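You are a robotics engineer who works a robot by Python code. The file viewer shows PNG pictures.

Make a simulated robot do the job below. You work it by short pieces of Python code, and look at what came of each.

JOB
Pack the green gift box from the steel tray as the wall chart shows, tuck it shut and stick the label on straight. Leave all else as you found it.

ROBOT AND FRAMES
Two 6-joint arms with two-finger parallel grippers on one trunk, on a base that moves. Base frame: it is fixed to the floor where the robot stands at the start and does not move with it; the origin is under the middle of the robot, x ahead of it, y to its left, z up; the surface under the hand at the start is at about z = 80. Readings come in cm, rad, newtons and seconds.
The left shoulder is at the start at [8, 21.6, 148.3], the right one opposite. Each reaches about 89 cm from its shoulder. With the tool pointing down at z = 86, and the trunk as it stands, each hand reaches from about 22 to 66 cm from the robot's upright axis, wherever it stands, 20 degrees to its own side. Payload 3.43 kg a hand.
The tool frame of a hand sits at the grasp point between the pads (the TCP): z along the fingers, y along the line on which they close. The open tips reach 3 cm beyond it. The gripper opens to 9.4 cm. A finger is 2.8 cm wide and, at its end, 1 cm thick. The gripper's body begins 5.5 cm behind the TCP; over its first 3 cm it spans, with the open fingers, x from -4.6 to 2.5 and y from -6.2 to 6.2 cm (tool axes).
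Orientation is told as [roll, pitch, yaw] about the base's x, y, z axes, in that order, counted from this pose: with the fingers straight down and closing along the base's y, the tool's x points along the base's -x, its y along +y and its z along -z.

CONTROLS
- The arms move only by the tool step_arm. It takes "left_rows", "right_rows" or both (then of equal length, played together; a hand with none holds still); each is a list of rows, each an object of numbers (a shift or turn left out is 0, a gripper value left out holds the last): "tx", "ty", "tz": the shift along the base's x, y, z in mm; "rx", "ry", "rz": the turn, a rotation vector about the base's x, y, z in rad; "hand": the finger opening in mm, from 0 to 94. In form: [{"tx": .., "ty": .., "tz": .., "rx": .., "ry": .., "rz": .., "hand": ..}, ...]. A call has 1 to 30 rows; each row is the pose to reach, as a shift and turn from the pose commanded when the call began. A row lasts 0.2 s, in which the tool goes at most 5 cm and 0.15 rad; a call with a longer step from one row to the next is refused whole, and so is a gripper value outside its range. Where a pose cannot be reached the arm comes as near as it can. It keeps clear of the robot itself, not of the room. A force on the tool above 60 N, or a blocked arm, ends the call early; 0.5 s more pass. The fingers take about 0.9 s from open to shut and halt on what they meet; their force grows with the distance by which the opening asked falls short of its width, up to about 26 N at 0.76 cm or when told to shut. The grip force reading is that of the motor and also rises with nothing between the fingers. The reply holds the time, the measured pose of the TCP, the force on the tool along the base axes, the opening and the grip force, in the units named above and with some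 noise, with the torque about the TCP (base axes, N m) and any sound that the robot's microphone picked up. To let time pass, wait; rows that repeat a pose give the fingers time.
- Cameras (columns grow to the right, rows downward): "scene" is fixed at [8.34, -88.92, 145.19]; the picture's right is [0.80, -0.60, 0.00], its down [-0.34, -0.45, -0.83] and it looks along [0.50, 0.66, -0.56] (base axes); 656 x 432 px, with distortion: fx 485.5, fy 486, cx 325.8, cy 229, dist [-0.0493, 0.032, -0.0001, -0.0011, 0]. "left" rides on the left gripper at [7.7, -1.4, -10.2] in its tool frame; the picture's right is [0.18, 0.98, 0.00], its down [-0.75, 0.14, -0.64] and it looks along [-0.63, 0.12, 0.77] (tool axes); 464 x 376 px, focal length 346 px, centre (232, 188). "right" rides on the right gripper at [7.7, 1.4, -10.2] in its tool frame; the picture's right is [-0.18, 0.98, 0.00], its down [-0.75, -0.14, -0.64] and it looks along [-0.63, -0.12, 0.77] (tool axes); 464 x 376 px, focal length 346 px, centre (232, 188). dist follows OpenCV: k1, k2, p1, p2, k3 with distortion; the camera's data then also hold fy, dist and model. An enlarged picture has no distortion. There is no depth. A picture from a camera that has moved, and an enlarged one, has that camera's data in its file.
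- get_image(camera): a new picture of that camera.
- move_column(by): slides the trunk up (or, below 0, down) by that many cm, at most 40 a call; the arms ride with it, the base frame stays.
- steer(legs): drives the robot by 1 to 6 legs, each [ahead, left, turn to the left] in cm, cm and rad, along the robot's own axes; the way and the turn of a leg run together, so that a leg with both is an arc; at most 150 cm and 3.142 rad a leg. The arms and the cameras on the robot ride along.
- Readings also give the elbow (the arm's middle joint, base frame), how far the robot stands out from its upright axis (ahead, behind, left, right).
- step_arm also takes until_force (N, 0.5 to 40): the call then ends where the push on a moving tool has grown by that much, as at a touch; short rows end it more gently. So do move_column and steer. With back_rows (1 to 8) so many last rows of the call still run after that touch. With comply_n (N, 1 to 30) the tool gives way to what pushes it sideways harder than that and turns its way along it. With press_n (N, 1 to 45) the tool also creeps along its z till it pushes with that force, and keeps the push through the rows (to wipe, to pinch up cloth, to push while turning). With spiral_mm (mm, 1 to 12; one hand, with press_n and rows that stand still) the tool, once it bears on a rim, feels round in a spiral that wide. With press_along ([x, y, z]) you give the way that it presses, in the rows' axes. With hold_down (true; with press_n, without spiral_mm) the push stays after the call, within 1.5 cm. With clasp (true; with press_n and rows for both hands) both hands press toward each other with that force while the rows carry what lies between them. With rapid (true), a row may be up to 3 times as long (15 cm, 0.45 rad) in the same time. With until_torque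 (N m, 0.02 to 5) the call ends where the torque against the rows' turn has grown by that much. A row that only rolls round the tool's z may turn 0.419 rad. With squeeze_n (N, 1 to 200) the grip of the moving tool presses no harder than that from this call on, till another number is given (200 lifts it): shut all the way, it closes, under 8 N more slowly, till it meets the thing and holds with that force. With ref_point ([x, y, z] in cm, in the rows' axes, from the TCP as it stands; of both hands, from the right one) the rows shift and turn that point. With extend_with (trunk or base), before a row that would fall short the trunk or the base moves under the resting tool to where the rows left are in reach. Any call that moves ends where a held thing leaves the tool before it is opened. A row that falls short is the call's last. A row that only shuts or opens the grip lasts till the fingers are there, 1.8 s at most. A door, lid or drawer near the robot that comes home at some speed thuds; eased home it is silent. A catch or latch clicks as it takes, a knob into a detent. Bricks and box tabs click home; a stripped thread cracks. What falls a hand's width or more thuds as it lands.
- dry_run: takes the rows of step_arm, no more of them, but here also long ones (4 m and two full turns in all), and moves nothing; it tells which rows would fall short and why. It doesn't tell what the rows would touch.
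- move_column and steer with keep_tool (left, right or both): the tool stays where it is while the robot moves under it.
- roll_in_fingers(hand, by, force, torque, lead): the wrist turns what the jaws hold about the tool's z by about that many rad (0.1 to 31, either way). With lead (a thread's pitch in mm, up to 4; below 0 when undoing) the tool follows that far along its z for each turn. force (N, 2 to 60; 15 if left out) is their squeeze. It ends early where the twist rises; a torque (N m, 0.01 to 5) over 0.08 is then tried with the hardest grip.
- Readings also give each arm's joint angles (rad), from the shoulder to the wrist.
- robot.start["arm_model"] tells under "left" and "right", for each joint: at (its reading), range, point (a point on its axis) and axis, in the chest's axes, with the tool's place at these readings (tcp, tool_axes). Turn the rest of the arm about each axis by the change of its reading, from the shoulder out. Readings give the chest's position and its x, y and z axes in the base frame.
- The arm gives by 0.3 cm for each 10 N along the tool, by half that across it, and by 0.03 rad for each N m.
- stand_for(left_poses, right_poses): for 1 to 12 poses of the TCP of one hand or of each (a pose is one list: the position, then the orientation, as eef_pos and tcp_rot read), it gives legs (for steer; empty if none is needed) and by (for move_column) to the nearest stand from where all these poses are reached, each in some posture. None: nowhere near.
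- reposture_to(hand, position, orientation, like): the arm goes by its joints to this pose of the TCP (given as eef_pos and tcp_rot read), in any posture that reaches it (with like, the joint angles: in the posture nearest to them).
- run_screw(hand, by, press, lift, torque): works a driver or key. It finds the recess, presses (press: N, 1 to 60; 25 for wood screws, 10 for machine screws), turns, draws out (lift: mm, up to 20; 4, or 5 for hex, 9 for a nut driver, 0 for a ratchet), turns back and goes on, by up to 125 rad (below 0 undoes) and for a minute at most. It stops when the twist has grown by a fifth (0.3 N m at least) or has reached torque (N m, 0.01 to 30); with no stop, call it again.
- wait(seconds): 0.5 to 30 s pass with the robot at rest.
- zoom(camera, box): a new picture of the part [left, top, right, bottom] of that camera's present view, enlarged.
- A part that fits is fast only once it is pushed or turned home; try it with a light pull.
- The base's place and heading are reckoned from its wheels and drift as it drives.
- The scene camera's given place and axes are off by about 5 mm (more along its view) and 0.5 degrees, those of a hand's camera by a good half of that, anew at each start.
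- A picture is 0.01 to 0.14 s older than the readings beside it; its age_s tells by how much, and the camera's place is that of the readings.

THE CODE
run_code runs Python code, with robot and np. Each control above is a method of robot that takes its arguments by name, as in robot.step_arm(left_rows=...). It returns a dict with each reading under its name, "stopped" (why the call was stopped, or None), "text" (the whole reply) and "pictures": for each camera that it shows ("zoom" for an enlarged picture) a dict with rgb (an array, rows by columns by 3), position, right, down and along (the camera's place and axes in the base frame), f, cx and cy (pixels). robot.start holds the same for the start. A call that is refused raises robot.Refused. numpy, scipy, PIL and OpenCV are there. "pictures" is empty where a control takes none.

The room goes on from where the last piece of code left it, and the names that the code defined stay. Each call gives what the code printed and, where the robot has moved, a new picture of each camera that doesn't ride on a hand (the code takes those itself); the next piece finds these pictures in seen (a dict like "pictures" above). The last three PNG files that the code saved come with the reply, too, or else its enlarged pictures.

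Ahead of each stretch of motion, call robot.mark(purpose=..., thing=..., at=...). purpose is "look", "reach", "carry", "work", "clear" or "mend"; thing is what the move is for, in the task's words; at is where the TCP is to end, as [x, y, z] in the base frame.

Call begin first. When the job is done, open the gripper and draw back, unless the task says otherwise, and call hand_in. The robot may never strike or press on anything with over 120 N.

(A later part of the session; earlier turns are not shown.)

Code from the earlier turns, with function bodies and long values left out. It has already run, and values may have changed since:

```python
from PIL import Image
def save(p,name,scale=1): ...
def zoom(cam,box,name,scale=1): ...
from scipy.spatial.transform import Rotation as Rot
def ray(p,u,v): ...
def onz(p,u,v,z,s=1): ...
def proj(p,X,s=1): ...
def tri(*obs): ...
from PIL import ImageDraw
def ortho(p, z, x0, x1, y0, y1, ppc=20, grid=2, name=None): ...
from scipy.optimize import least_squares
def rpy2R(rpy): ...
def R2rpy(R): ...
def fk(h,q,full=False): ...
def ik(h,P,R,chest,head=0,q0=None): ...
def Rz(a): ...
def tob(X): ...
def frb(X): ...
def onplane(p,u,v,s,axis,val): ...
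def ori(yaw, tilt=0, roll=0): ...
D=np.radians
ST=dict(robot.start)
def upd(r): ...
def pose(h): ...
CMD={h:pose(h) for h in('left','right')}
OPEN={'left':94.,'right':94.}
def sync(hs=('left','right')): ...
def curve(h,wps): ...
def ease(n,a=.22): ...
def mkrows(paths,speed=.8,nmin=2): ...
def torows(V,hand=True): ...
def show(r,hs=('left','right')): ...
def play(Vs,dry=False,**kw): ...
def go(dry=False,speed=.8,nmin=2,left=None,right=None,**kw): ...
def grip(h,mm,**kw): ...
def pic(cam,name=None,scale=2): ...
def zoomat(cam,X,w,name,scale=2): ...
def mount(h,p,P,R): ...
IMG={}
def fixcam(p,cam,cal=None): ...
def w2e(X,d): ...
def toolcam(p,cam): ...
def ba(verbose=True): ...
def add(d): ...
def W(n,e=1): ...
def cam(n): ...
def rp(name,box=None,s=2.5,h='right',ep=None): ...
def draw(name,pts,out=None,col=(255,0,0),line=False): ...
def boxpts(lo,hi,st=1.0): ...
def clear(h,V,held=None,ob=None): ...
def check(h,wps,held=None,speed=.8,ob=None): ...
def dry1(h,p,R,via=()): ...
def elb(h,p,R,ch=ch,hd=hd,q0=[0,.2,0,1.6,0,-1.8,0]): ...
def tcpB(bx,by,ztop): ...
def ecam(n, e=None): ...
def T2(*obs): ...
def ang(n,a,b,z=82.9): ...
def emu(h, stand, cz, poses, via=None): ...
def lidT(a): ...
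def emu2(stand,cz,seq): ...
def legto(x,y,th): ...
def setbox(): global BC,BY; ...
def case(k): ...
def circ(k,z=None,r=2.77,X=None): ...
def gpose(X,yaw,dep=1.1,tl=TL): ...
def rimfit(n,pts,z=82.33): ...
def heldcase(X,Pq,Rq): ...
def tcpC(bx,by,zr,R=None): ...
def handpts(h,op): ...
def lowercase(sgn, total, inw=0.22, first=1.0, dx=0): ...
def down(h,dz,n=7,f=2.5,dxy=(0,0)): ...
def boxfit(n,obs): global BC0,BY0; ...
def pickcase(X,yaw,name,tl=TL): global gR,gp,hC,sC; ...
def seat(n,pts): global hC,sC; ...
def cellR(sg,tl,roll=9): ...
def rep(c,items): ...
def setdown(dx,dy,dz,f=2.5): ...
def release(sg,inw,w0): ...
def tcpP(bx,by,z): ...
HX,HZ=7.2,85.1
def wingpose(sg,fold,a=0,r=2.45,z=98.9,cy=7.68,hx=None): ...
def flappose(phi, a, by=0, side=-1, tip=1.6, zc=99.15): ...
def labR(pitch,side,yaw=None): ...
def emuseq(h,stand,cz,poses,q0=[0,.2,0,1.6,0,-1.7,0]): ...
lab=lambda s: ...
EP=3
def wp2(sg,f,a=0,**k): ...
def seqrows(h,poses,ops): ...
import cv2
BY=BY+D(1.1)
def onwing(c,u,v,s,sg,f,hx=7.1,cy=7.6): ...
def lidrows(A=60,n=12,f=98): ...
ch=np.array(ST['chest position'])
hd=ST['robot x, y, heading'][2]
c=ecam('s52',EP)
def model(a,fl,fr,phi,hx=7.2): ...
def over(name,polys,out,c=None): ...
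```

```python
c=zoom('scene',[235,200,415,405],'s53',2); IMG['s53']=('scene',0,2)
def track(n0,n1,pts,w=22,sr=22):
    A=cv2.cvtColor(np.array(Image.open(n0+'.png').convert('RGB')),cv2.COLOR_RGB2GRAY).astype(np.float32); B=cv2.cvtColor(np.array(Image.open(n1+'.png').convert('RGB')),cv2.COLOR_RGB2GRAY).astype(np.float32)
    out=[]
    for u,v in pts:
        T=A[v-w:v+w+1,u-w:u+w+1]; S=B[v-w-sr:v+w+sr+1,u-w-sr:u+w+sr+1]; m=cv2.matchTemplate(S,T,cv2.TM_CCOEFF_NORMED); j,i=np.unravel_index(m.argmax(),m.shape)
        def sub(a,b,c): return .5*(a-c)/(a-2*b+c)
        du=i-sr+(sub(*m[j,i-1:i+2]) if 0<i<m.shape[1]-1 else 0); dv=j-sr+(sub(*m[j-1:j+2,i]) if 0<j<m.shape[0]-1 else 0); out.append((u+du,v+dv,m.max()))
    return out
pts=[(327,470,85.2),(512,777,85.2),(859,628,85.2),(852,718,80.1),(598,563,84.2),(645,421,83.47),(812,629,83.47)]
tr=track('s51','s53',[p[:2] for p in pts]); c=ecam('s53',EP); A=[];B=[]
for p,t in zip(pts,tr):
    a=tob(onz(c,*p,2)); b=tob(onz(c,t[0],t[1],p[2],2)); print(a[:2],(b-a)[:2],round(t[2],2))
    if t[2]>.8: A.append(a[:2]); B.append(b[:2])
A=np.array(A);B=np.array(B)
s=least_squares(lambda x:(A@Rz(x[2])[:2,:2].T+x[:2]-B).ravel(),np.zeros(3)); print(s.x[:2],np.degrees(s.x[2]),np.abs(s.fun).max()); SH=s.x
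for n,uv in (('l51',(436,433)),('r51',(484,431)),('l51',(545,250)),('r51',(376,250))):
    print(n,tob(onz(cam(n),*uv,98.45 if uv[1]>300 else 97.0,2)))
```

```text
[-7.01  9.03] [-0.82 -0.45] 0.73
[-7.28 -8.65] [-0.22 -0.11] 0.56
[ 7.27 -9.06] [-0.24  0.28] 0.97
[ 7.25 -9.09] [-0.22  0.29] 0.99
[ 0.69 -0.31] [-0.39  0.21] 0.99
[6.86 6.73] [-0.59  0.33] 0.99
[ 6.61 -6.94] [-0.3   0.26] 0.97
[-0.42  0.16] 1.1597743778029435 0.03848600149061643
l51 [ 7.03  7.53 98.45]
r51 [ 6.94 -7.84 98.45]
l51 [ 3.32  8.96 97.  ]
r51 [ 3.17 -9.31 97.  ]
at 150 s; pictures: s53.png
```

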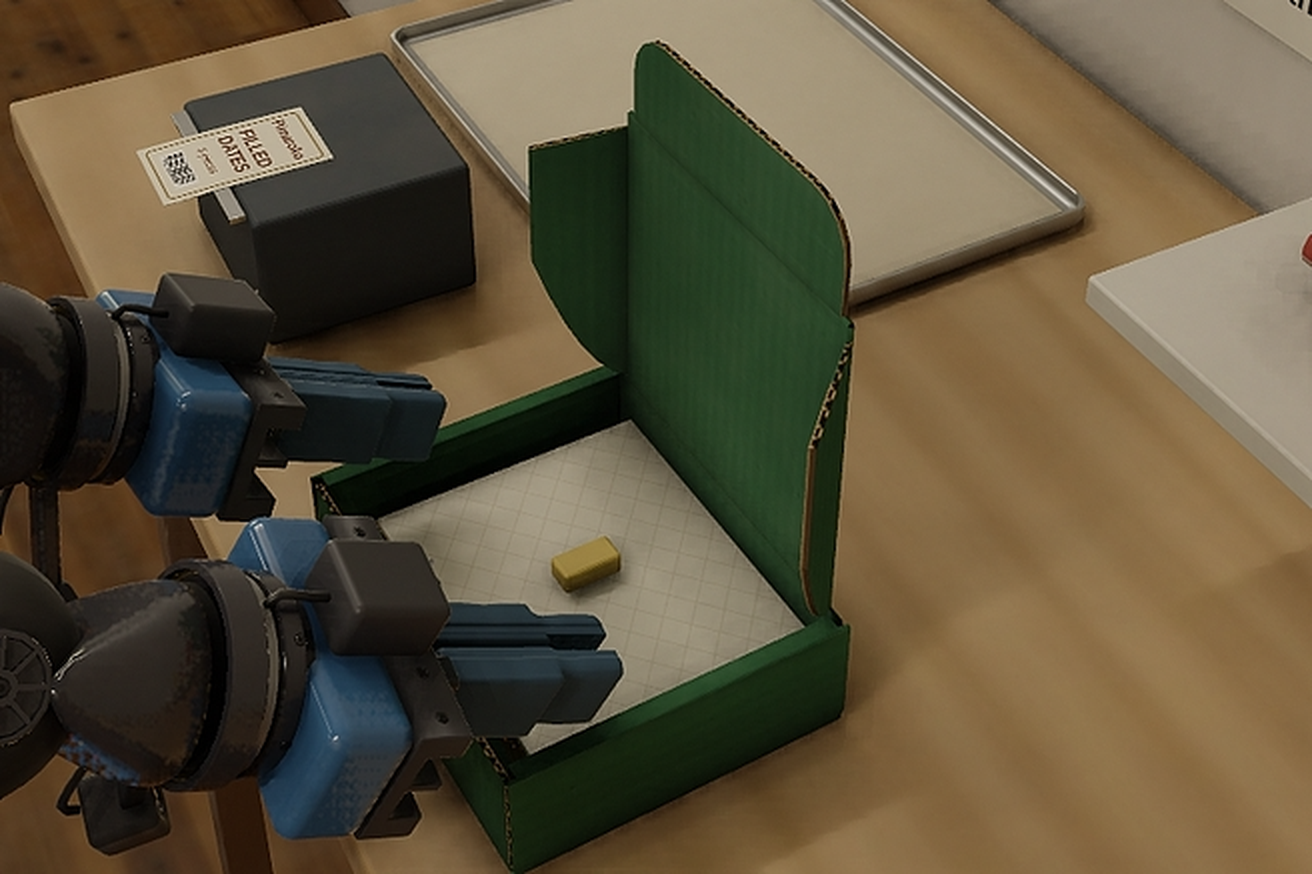

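```python
BC=frb([-.42,.06,0]); BY=BY+D(.85); print(BC,np.degrees(BY))
WP={1:{'cy':7.62,'hx':7.02,'z':98.55},-1:{'cy':7.62,'hx':7.02,'z':98.55}}
P={}
for sg,h in((1,'left'),(-1,'right')):
    P[h]=[(*wp2(sg,54,r=8.0),24),(*wp2(sg,53,r=5.5),24),(*wp2(sg,54,r=2.45),22)]
Vs=mkrows(P,.8); r=play(Vs,dry=True)
for h in Vs:
    for V in Vs[h]:
        p=CMD[h][0]+V[:3]; R=Rot.from_rotvec(V[3:6]).as_matrix()@CMD[h][1]
        print(h,tob(p+3*R[:,2]),end=' | ')
    print()
```

```text
[ 41.2 -39.8   0. ] -6.873438172253149
18 rows: every row is in reach
left [-2.75  7.61 88.13] | left [-2.91  8.   88.61] | left [-3.11  8.52 89.26] | left [-3.33  9.12 90.07] | left [-3.5   9.7  90.92] | left [-3.58 10.22 91.73] | left [-3.55 10.66 92.49] | left [-3.41 11.04 93.18] | left [-3.16 11.36 93.8 ] | left [-2.79 11.63 94.33] | left [-2.3  11.85 94.78] | left [-1.69 12.04 95.13] | left [-0.95 12.2  95.38] | left [-0.1  12.34 95.52] | left [ 0.88 12.36 95.55] | left [ 3.   10.84 95.55] | left [ 4.34  9.82 95.55] | left [ 5.13  9.18 95.55] | 
right [-2.99 -7.88 87.95] | right [-3.03 -8.4  88.44] | right [-3.09 -9.07 89.1 ] | right [-3.16 -9.84 89.93] | right [ -3.21 -10.56  90.81] | right [ -3.22 -11.15  91.64] | right [ -3.16 -11.64  92.41] | right [ -3.03 -12.01  93.12] | right [ -2.8  -12.29  93.75] | right [ -2.48 -12.48  94.3 ] | right [ -2.05 -12.58  94.76] | right [ -1.51 -12.62  95.12] | right [ -0.85 -12.6   95.37] | right [ -0.06 -12.52  95.52] | right [  0.84 -12.36  95.55] | right [  2.98 -10.86  95.55] | right [ 4.33 -9.83 95.55] | right [ 5.13 -9.18 95.55] |
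at 150 s; pictures: scene
```

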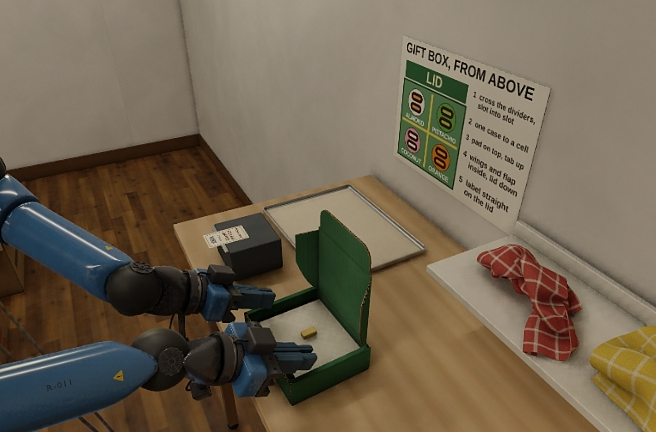

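```python
robot.mark(purpose='mend',thing='wings of the green gift box, taken again after they slipped out',at=wp2(-1,54)[0].tolist())
r=play(Vs)
cl=rp('l54',h='left',s=2); cr=rp('r54',h='right',s=2)
```

```text
t 154.9 stopped: None
  left pos [ 47.41 -31.39  98.53] rpy [  0.1  -0.1 -43.2] err [ 0.02 -0.09 -0.02] F [0.1, 0.2, -0.5] T [0.0, -0.02, 0.0] open 2.17 grip 0.2
  right pos [ 45.21 -49.59  98.51] rpy [ 0.   0.1 29.3] err [ 0.02 -0.06 -0.04] F [-0.7, 0.0, 0.4] T [-0.02, 0.04, -0.03] open 2.16 grip 0.0
  chest [-9.59, -21.53, 147.5] {"left joints allow a turn about the tool's z of": [2.793, -3.142], "right joints allow a turn about the tool's z of": [3.491, -2.269], 'stops so far': 1}
at 155 s; pictures: scene, l54.png, r54.png
```

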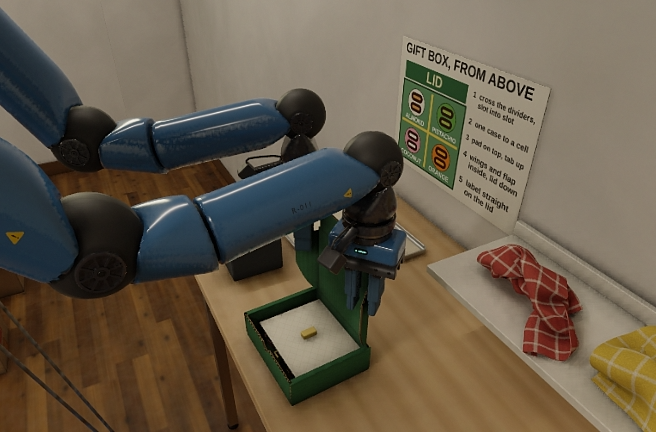

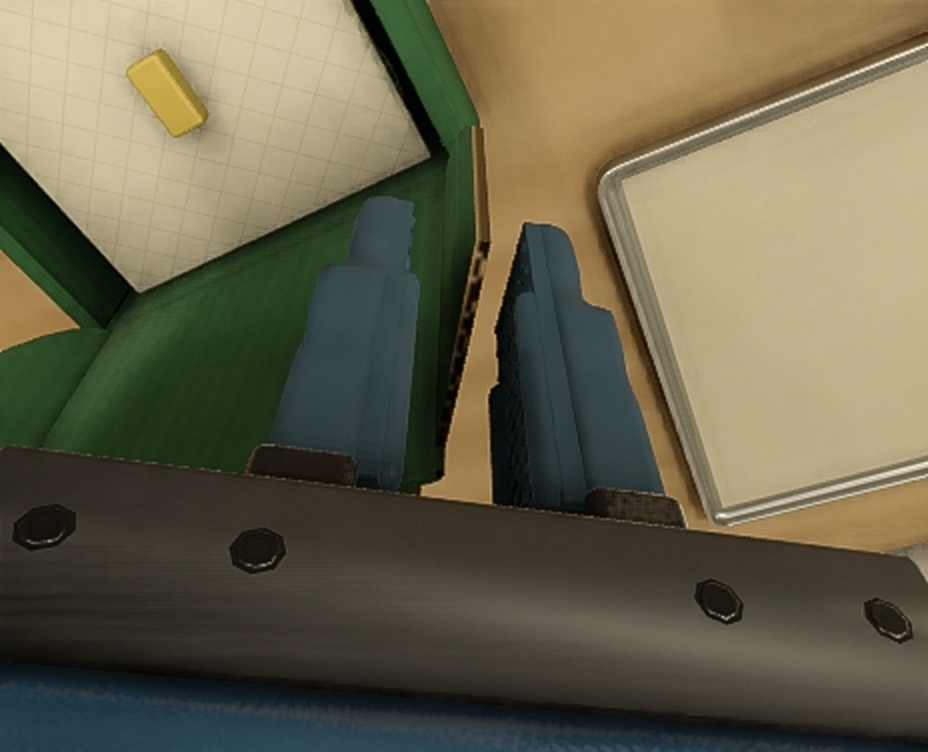

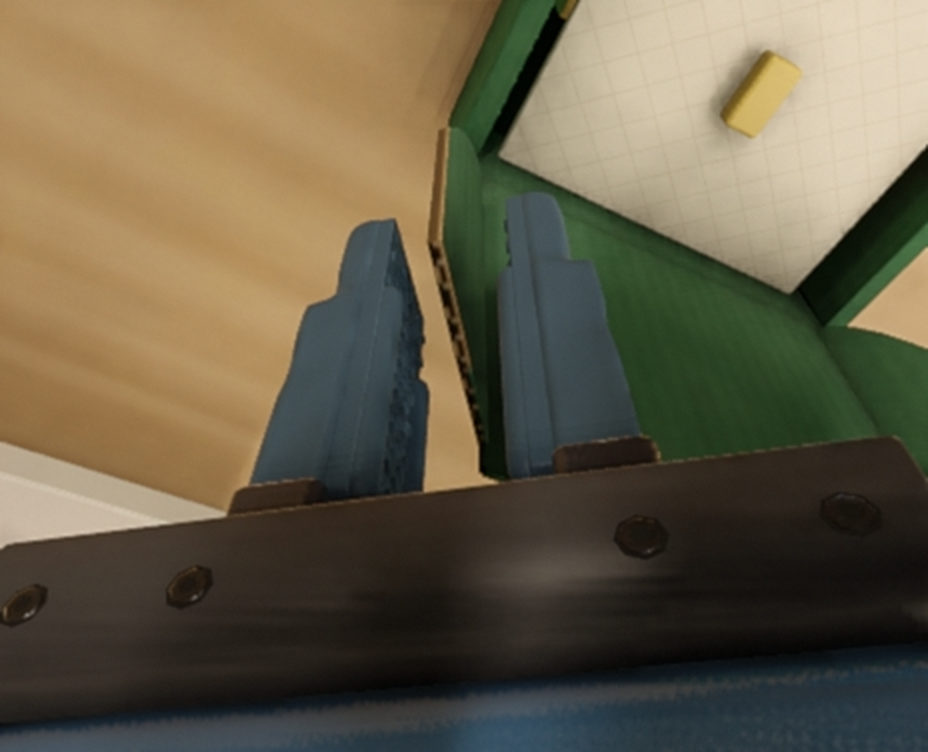

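```python
fs=[58,65,73,81,88,92,93,93]; ops=[18,14,11,9,8,7,7,0]
Vs={h:seqrows(h,[wp2(sg,f) for f in fs],ops) for sg,h in((1,'left'),(-1,'right'))}
robot.mark(purpose='work',thing='wings of the green gift box',at=wp2(-1,93)[0].tolist())
r=play(Vs,squeeze_n=14)
cl=rp('l55',h='left',s=2); cr=rp('r55',h='right',s=2)
```

```text
t 158.2 stopped: None
  left pos [ 46.64 -32.82  98.6 ] rpy [ 0.1  0.2 -4.3] err [-0.01 -0.06  0.05] F [0.1, 0.6, 1.3] T [0.03, 0.04, -0.08] open 0.24 grip 13.3
  right pos [ 44.82 -47.91  98.6 ] rpy [-0.2  0.1 -9.5] err [-0.    0.02  0.05] F [0.2, 0.9, 0.4] T [-0.01, -0.09, 0.09] open 0.23 grip 12.5
  chest [-9.63, -21.5, 147.51] {"left joints allow a turn about the tool's z of": [3.491, -2.443], "right joints allow a turn about the tool's z of": [2.793, -2.967], 'stops so far': 1}
at 158 s; pictures: scene, l55.png, r55.png
```

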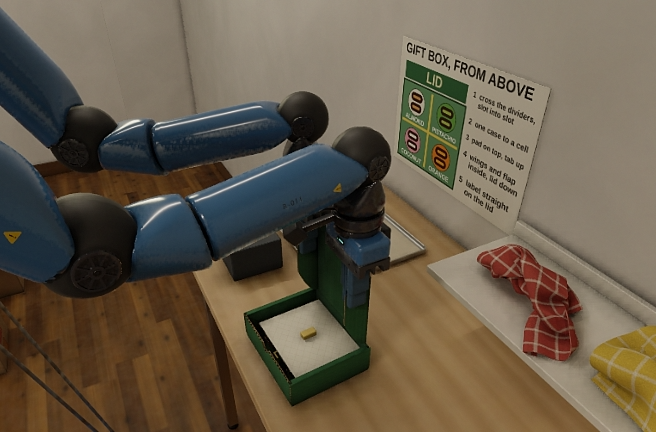

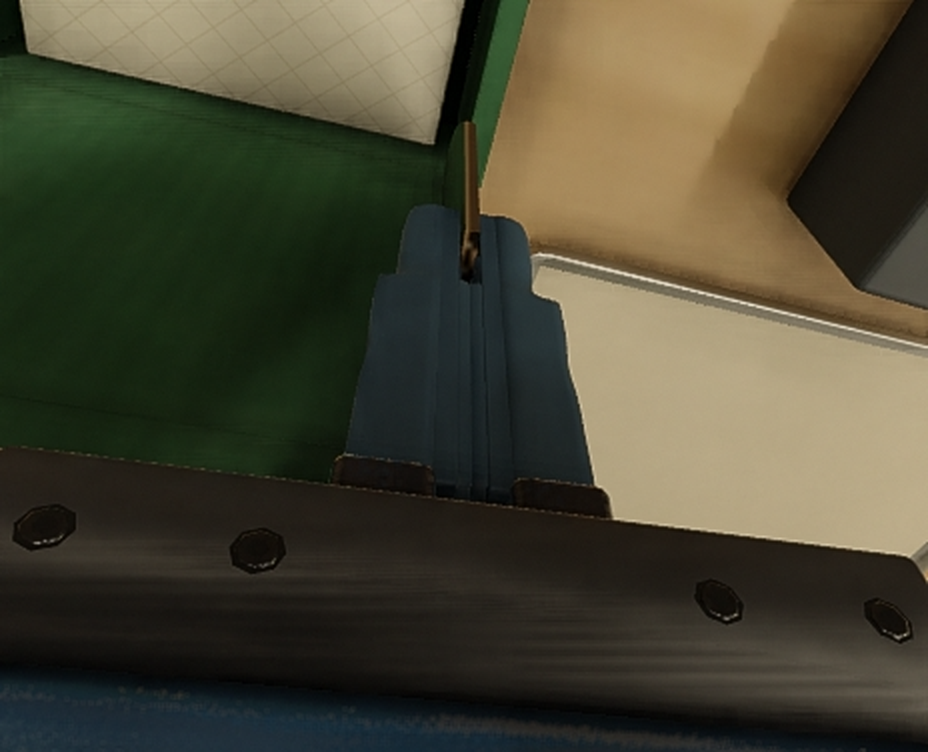

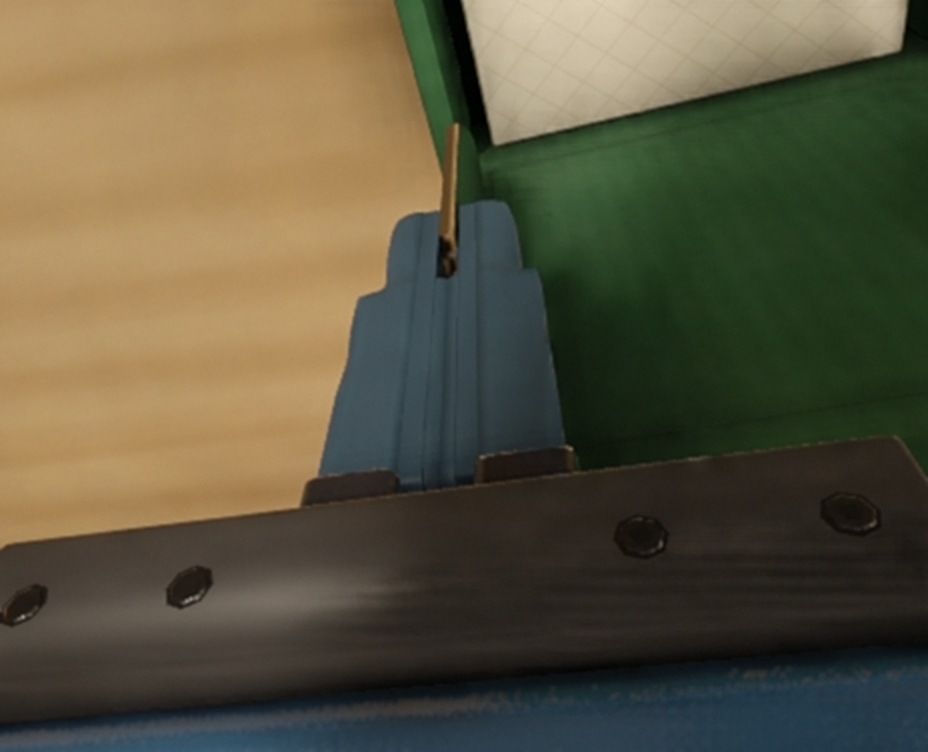

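```python
As=62*ease(14)
Vs={h:seqrows(h,[wp2(sg,93,a) for a in As],[0]*14) for sg,h in((1,'left'),(-1,'right'))}
robot.mark(purpose='work',thing='lid of the green gift box',at=wp2(-1,93,62)[0].tolist())
r=play(Vs,until_force=14)
c=zoom('scene',[215,220,395,425],'s56',2); IMG['s56']=('scene',0,2)
cl=rp('l56',h='left',s=2); cr=rp('r56',h='right',s=2)
```

```text
t 164.6 stopped: None
  left pos [ 36.3  -31.68  89.18] rpy [ -5.2 -62.1  -1.4] err [ 0.05 -0.18  0.09] F [1.0, -2.6, 4.9] T [0.14, -0.15, 0.01] open 0.23 grip 13.5
  right pos [ 34.18 -46.81  89.07] rpy [  4.6 -61.8 -12.2] err [-0.24 -0.13 -0.02] F [-1.4, 2.2, -0.6] T [-0.12, -0.22, 0.0] open 0.26 grip 12.1
  chest [-9.65, -21.5, 147.51] {"left joints allow a turn about the tool's z of": [4.538, -1.396], "right joints allow a turn about the tool's z of": [2.443, -3.665], 'stops so far': 1}
at 165 s; pictures: scene, s56.png, l56.png, r56.png
```

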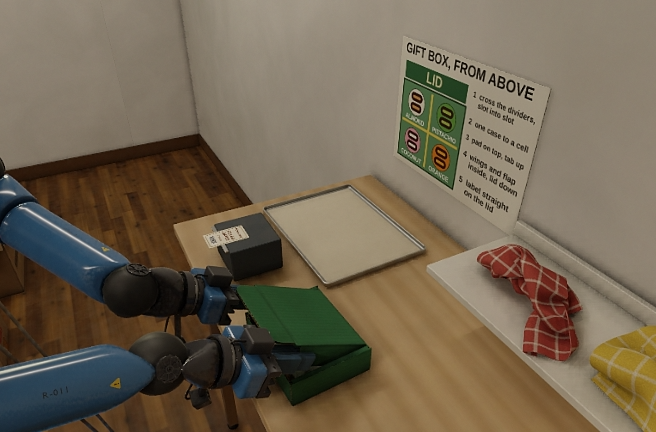

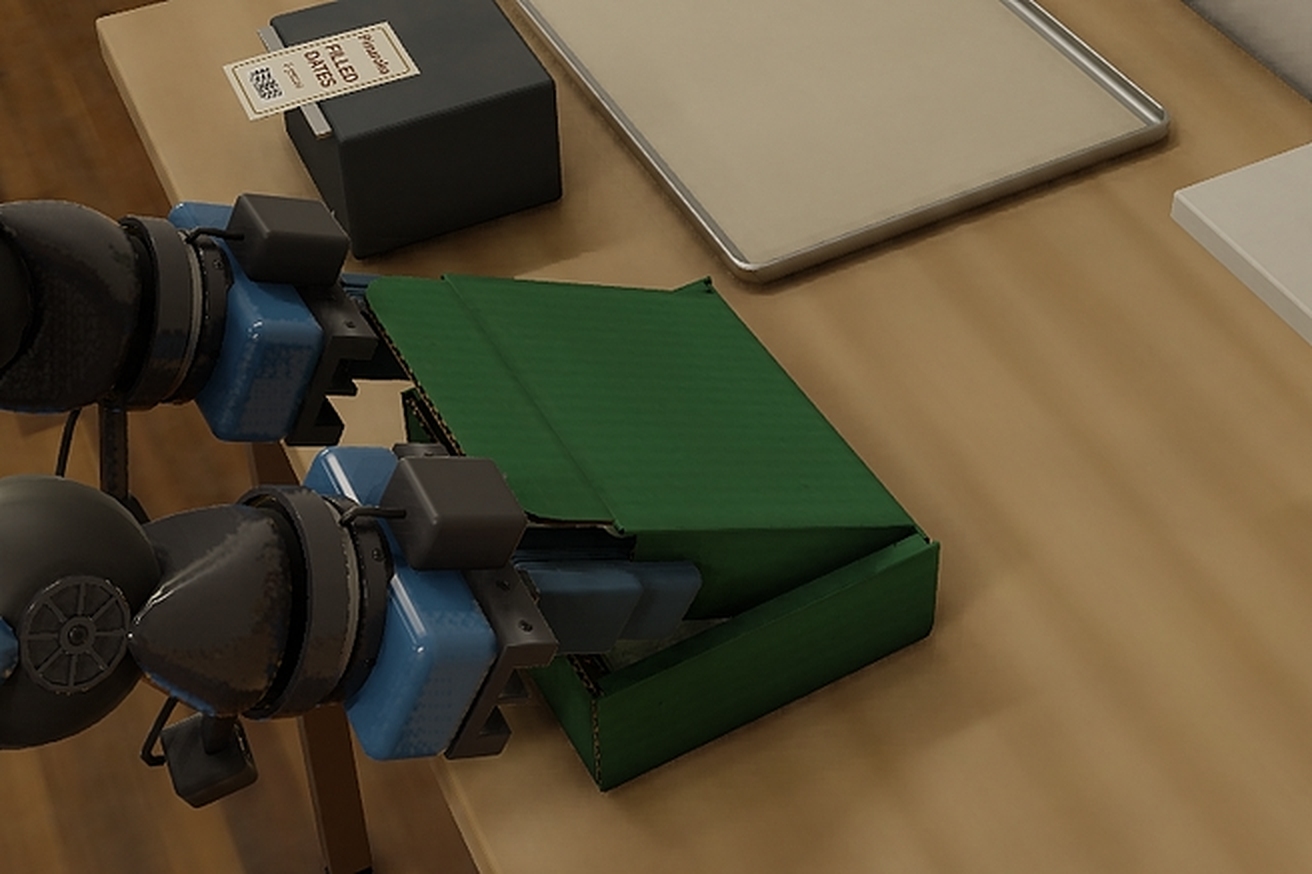

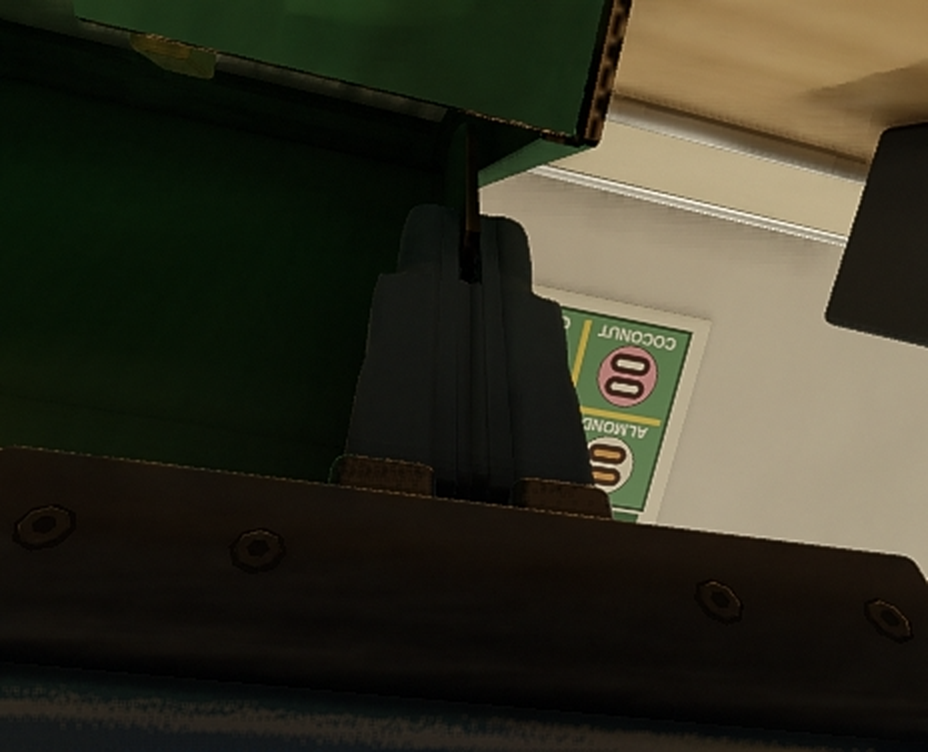

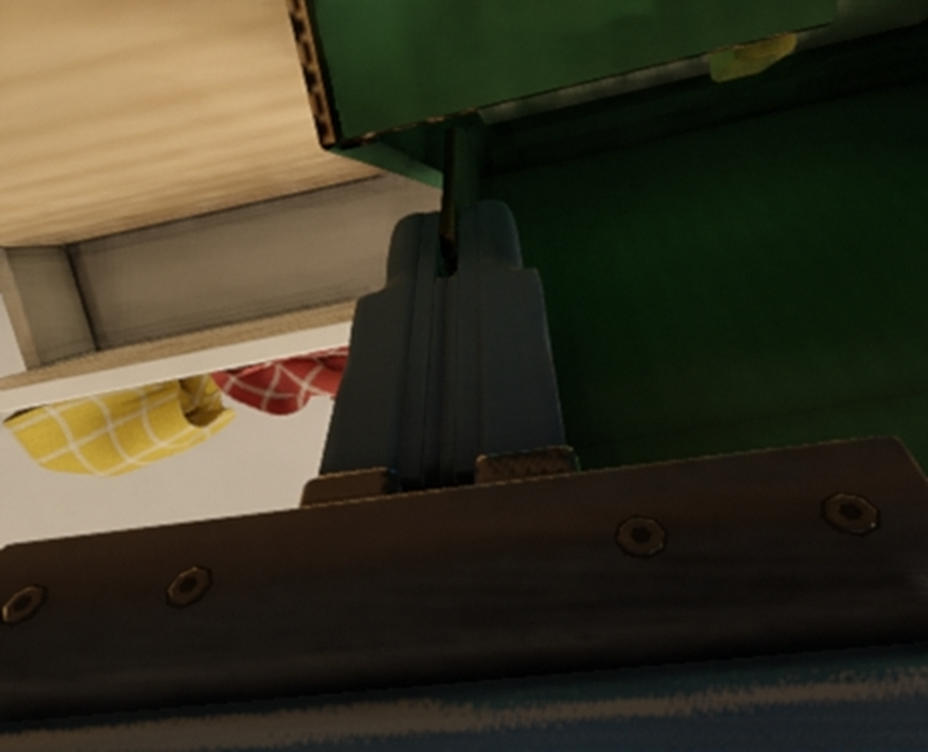

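```python
pts=[(398,392,85.2),(933,543,85.2),(927,631,80.1),(601,787,80.1),(594,697,85.2)]
tr=track('s52','s56',[p[:2] for p in pts],w=14,sr=14); c=ecam('s56',EP)
for p,t in zip(pts,tr):
    a=tob(onz(c,*p,2)); b=tob(onz(c,t[0],t[1],p[2],2)); print(a[:2],(b-a)[:2],round(t[2],2))
over('s56',model(62,93,93,0,hx=7.3),'o56')
for nm,uv,by in (('crease L',(443,277),7.75),('crease R',(620,528),-7.75),('hinge R',(916,526),-7.75),('flapL root',(452,279),7.2)):
    print(nm,onplane(c,*uv,2,1,by))
c2=zoom('scene',[255,270,315,355],'s56b',2); IMG['s56b']=('scene',0,2)
c3=zoom('scene',[300,325,380,385],'s56c',2); IMG['s56c']=('scene',0,2)
```

```text
[-7.16  8.99] [ 0.11 -0.18] 0.86
[ 7.16 -9.03] [-0.01 -0.21] 0.82
[ 7.23 -9.  ] [ 0.05 -0.19] 0.98
[-7.16 -8.78] [ 0.04 -0.09] 0.98
[-7.22 -8.76] [ 0.05 -0.06] 0.85
crease L [-5.15  7.75 91.47]
crease R [-5.41 -7.75 91.82]
hinge R [ 7.28 -7.75 84.87]
flapL root [-4.98  7.2  91.7 ]
at 165 s; pictures: o56.png, s56b.png, s56c.png
```

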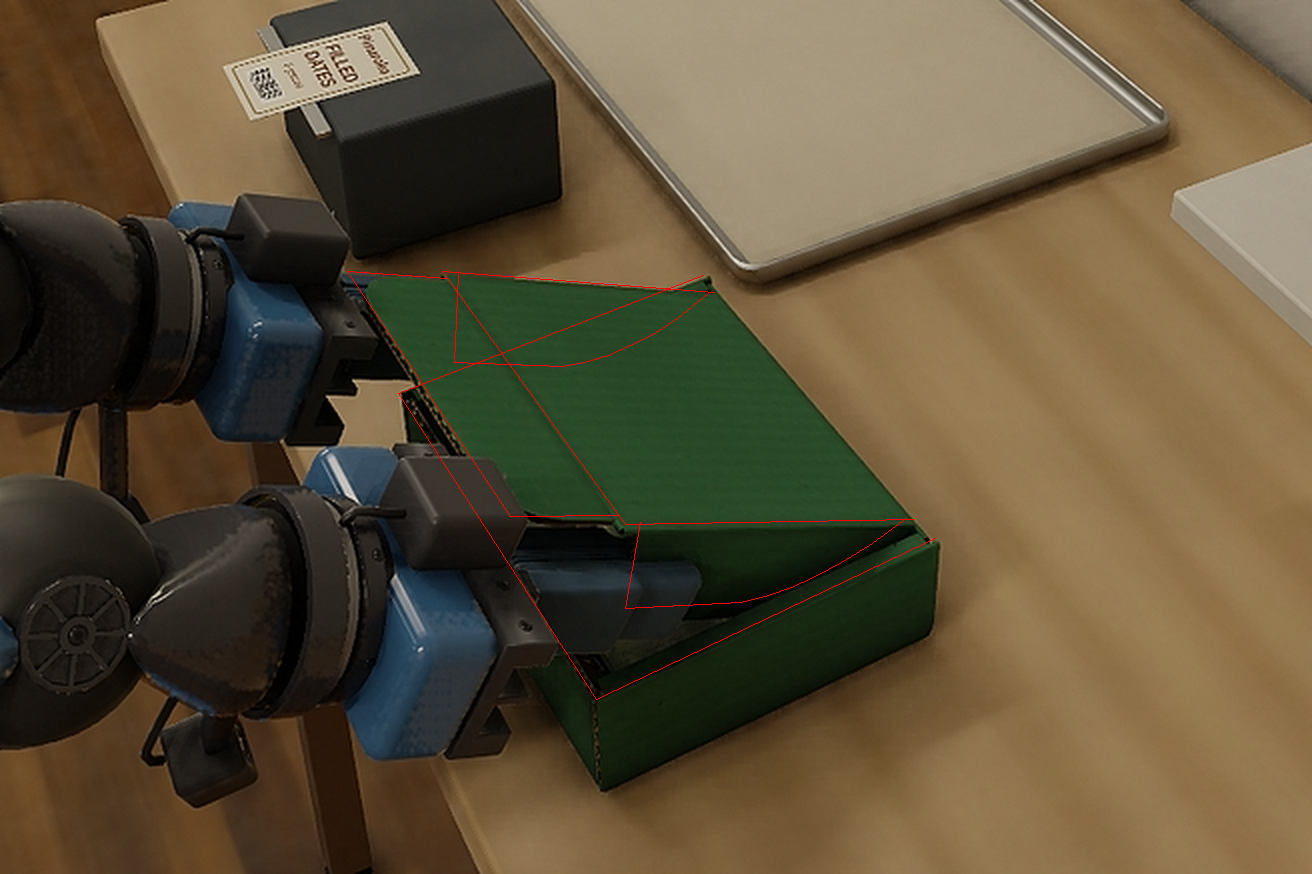

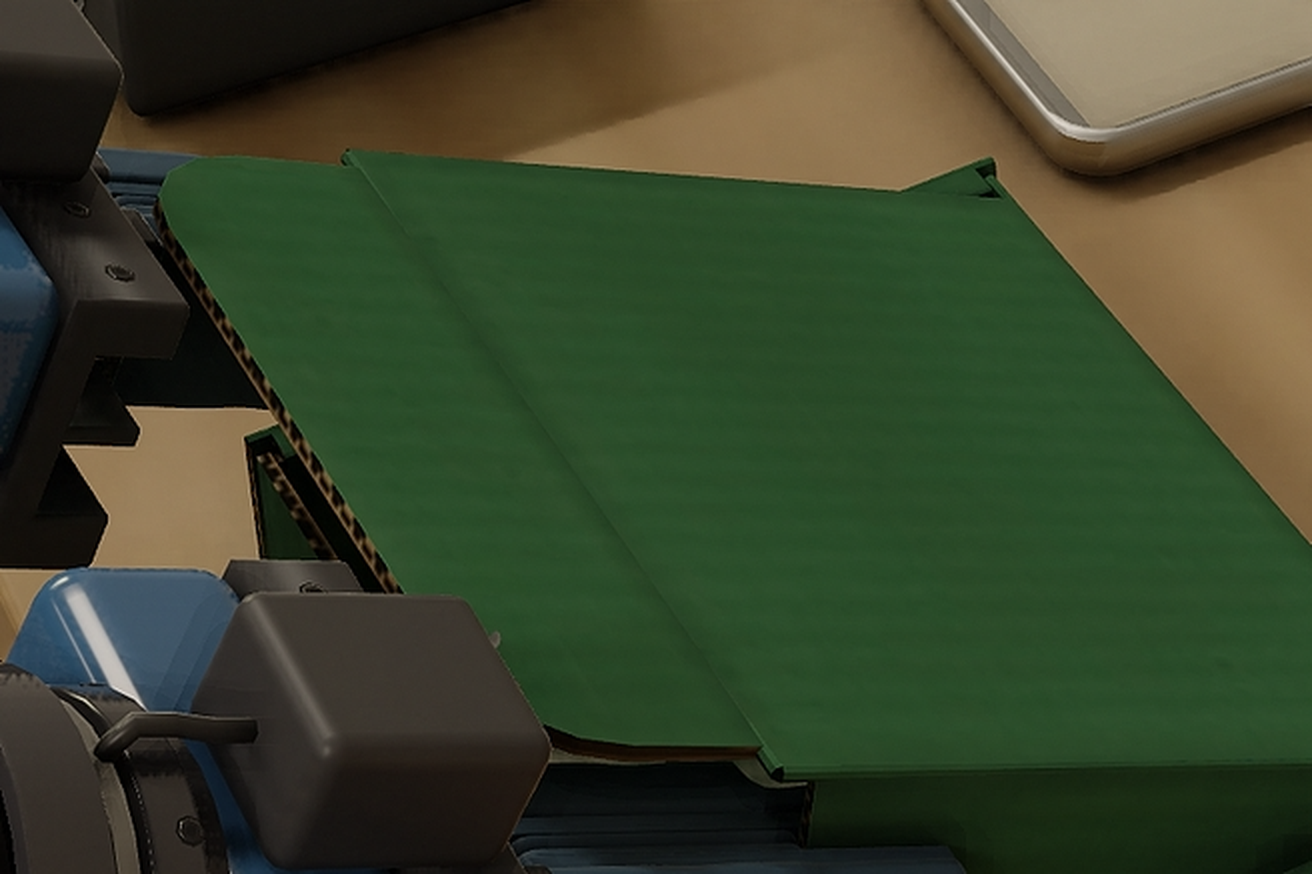

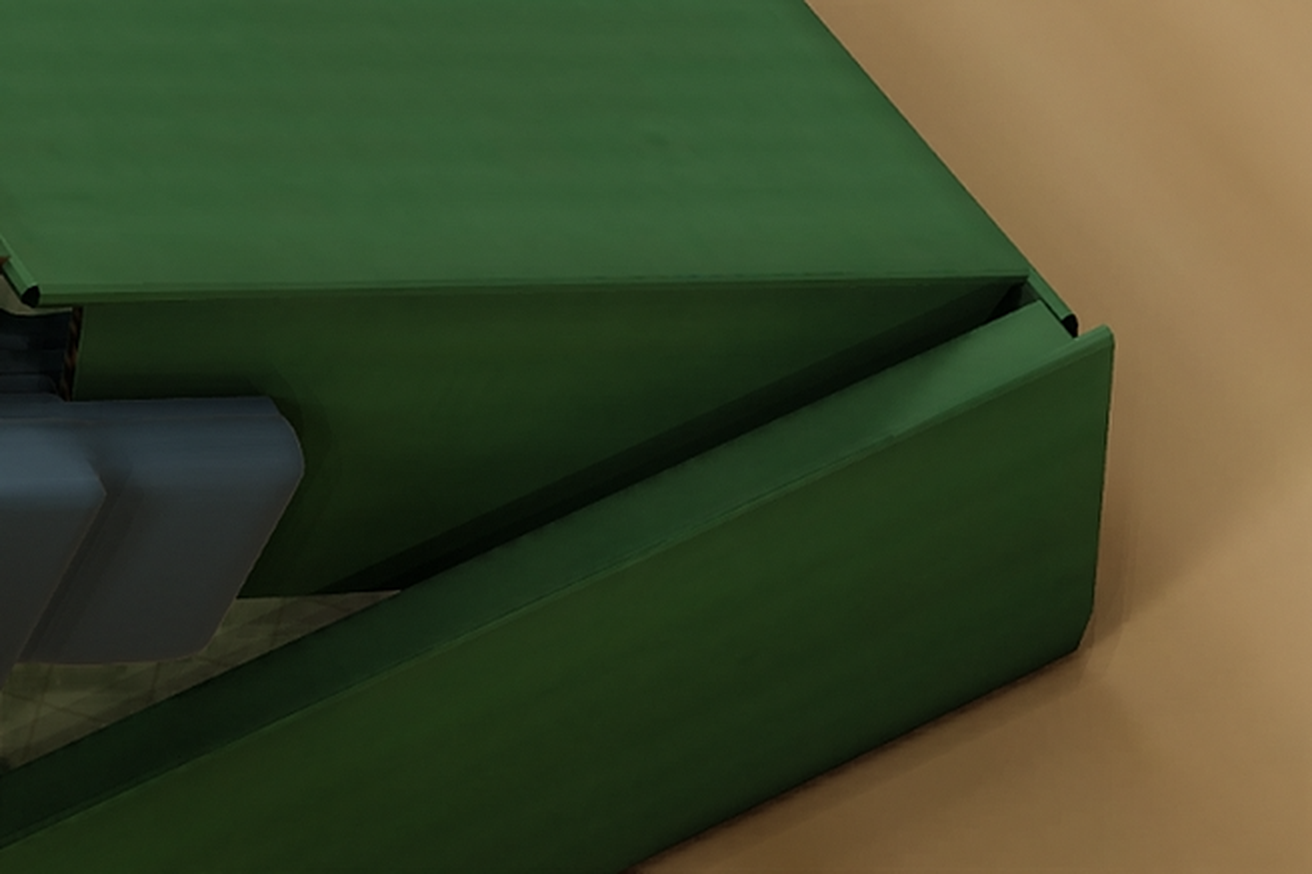

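```python
BC=frb([.05,-.12,0])
def bp(x,y,z,tilt=0,yaw=0,roll=0): return frb([x,y,z]),Rz(BY)@ori(D(yaw),D(tilt),D(roll))
def handpts(op):
    w=op/20; P=[]
    for sg in (1,-1):
        for x in (-1.4,0,1.4):
            for z in np.arange(-5.5,3.01,.5):
                for y in (w,w+(1.0 if z>0 else 1.7)): P.append((x,sg*y,z))
    for x in (-2.5,0,2.5):
        for y in np.linspace(-5.4,5.4,9):
            for z in(-5.5,-7): P.append((x,y,z))
    for y in (-1.8,0,1.8):
        for z in (-5.5,-7,-8.5): P.append((-4.6,y,z))
    for x in (6,9.5):
        for y in (-3.2,3.2):
            for z in (-8.5,-12): P.append((x,y,z))
    return np.array(P)
def dbox(X,lo,hi): return np.linalg.norm(np.maximum(0,np.maximum(np.array(lo)-X,X-np.array(hi))),axis=1)
def lidclear(h,V,a,phi=0):
    out=[]
    for v in V:
        p=CMD[h][0]+v[:3]; R=Rot.from_rotvec(v[3:6]).as_matrix()@CMD[h][1]
        X=(handpts(v[6])@R.T+p-BC)@Rz(BY); Rl,t=lidT(D(a)); U=(X-t)@Rl
        d1=dbox(U,[7.0,-7.9,85],[7.3,7.9,99.3]).min()
        Uf=(U-[7.15,0,99.15])@Rot.from_euler('y',-D(phi)).as_matrix(); d2=dbox(Uf,[-.15,-7.2,0],[.15,7.2,4.6]).min()
        d3=min(dbox(U,[3,s*7.75-.15,88],[7,s*7.75+.15,98]).min() for s in(1,-1))
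        d4=dbox(X,[-7.25,-8.9,80],[7.35,8.9,85.2]).min(); d5=dbox(X,[-8.5,21.5,80],[6,35,87.6]).min()
        out.append('(%.1f %.1f %.1f %.1f %.0f)'%(d1,d2,d3,d4,d5))
    print('lid flap wing box disp:',' '.join(out))
p0,R0=CMD['left']; print(tob(p0))
wL=[(p0-3.0*R0[:,2],R0,13),(*bp(-9,12.2,92.8,55),10),(*bp(-5,11.5,97.8,36),4),(*bp(2.5,3,95.5,8),0),(*bp(4.6,0,91.0,0),0)]
VL=mkrows({'left':wL},.8); lidclear('left',VL['left'],62); r=play(VL,dry=True)
```

```text
[-5.96  7.76 89.09]
lid flap wing box disp: (1.2 1.2 0.1 1.9 10) (0.6 0.5 0.9 3.2 11) (2.9 2.8 3.4 5.1 8) (3.2 2.9 3.9 7.2 9) (3.5 3.9 4.2 9.1 11) (3.7 4.1 4.1 9.4 11) (3.4 3.8 3.7 9.0 13) (3.7 4.7 4.0 8.4 15) (3.7 6.0 4.6 7.7 17) (3.2 7.1 5.6 6.4 19) (1.6 7.5 6.1 4.2 18) (0.6 6.9 6.7 2.8 18)
12 rows: every row is in reach
at 165 s; pictures: scene
```

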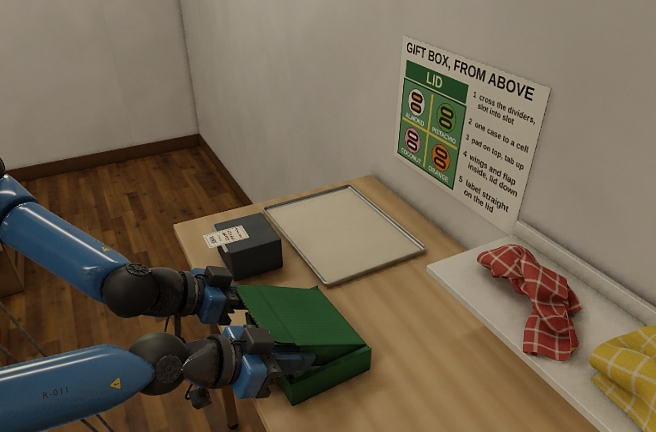

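```python
wL=[(p0-3.2*R0[:,2],R0,13),(*bp(-9.4,11.6,91.1,61),12),(*bp(-8.3,12.6,94.5,50),8),(*bp(-4.5,10.5,97.8,33),2),(*bp(2.5,3,95.3,8),0),(*bp(4.6,0,91.0,0),0)]
OPEN_save=OPEN['left']; OPEN['left']=13.
VL=mkrows({'left':wL},.8); lidclear('left',VL['left'],62); OPEN['left']=OPEN_save
VL['left']=np.vstack([[0,0,0,0,0,0,13],VL['left']]); r=play(VL,dry=True)
HXo,HZo,LL,FF=7.15,84.9,14.1,4.5
def flappt(a,phi,s=FF,out=0):
    a=D(a); g=a+D(phi); return np.array([HXo-LL*np.sin(a)-s*np.sin(g)+out*np.cos(g),0,HZo+LL*np.cos(a)+s*np.cos(g)+out*np.sin(g)])
print([flappt(62,f) for f in (0,30,60,90,105)])
def tippose(X,beta,xoff=0,by=0):
    R=ori(0,D(beta)); p=np.array(X)+[0,by,0]-R@np.array([xoff,0,3.]); return frb(p),Rz(BY)@R
st=ST['robot x, y, heading']; ch=ST['chest position']
seq=[{'left':bp(4.6,0,90.1),'right':tippose(flappt(62,f),35,0 if f<70 else -1.2)} for f in (0,30,60,90,105)]
emu2([ch[0],ch[1],st[2]],ch[2],seq)
```

```text
lid flap wing box disp: (1.0 1.0 0.3 2.0 10) (0.9 0.9 0.9 2.8 11) (2.4 2.4 2.8 3.6 8) (3.2 3.1 3.8 5.8 8) (3.5 3.3 4.2 7.5 9) (3.3 3.7 4.0 8.9 11) (3.3 3.6 3.8 9.3 12) (3.4 3.7 3.7 9.0 14) (3.7 4.8 4.0 8.4 15) (3.6 6.1 4.6 7.5 17) (3.0 7.1 5.6 6.1 18) (1.5 7.5 6.1 4.1 18) (0.6 6.9 6.7 2.8 18)
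14 rows: every row is in reach
[array([-9.27,  0.  , 93.63]), array([-9.8 ,  0.  , 91.36]), array([-9.12,  0.  , 89.13]), array([-7.41,  0.  , 87.55]), array([-6.31,  0.  , 87.13])]
[-9.65, -21.5, -0.332] 147.51 every row is in reach
at 165 s; pictures: scene
```

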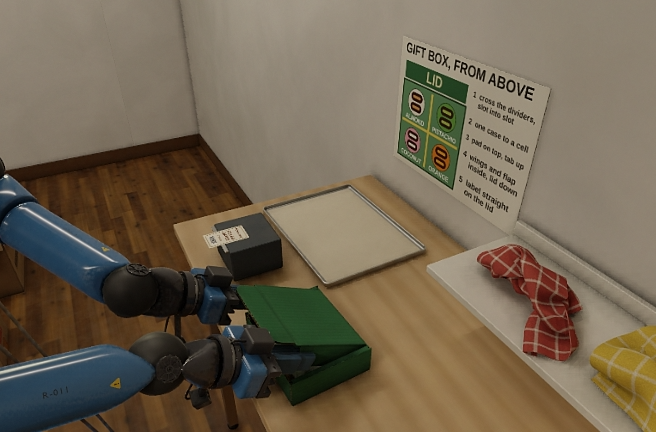

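```python
robot.mark(purpose='reach',thing='lid of the green gift box, to hold it down',at=frb([4.6,0,90.1]).tolist())
r=play(VL)
if not r['stopped']:
    V=np.zeros((7,7)); V[:,2]=-np.arange(1,8)*.2
    r=play({'left':V},until_force=1.5)
print(tob(pose('left')[0]),tob(CMD['left'][0]),ST['right_contact_force'],ST['right_torque'])
c=zoom('scene',[215,220,395,425],'s57',2); IMG['s57']=('scene',0,2)
cl=rp('l57',h='left',s=2); cr=rp('r57',h='right',s=2)
```

```text
t 169.1 stopped: None
  left pos [ 45.92 -40.5   91.13] rpy [ 0.1 -0.1 -6.8] err [ 0.12 -0.03  0.13] F [-0.4, -0.4, 0.4] T [0.02, 0.0, 0.0] open 0.02 grip 18.1
  chest [-9.63, -21.52, 147.51] {"left joints allow a turn about the tool's z of": [3.491, -2.269], 'stops so far': 1}
t 170.6 stopped: stopped in row 5 (left hand): the force on the tool changed by as much as was asked; the commanded pose now lies on the row's line, as far along as the tool got
  left pos [ 45.86 -40.55  90.39] rpy [ 0.1 -0.1 -6.8] err [ 0.06 -0.08  0.79] F [-0.6, 0.2, 0.6] T [0.02, 0.02, -0.03] open 0.02 grip 17.9
  chest [-9.63, -21.5, 147.5] {"left joints allow a turn about the tool's z of": [3.491, -2.269], 'stops so far': 1, 'stopped in row 5 (left hand)': "the force on the tool changed by as much as was asked; the commanded pose now lies on the row's line, as far along as the tool got"}
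time_s: 170.6
left_eef_pos: [45.86, -40.55, 90.39]
left_tcp_rot: [0.002, -0.001, -0.119]
left_contact_force: [-0.6, 0.2, 0.6]
left_torque: [0.02, 0.02, -0.03]
left_opening: 0.02
left_grasp_force: 17.9
left_joint angles: [-0.396, 0.639, 0.0, 0.738, -0.002, -1.377, 0.613]
left_elbow: [23.29, -20.44, 120.33]
right_eef_pos: [34.19, -46.81, 89.02]
right_tcp_rot: [0.097, -1.079, -0.229]
right_contact_force: [-0.9, -0.4, 0.5]
right_torque: [-0.07, 0.04, 0.01]
right_opening: 0.26
right_grasp_force: 12.3
right_joint angles: [-0.335, -0.204, 0.0, 1.489, -0.48, -0.232, 0.576]
right_elbow: [-12.92, -44.31, 111.51]
left joints allow a turn about the tool's z of: [3.491, -2.269]
trunk travel left (down, up): [-80.7, 3.3]
robot x, y, heading: [-9.88, -21.68, -0.332]
stands out: [63.8, 35.1, 34.1, 36.0]
chest position: [-9.63, -21.5, 147.5]
chest axes: [[0.9444, -0.3287, -0.0001], [0.3287, 0.9444, 0.0], [0.0001, 0.0, 1.0]]
stops so far: 1
stopped in row 5 (left hand): the force on the tool changed by as much as was asked; the commanded pose now lies on the row's line, as far along as the tool got
[ 4.66 -0.07 90.39] [ 4.66 -0.07 90.39] [-0.9, -0.4, 0.5] [-0.07, 0.04, 0.01]
at 171 s; pictures: scene, s57.png, l57.png, r57.png
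```

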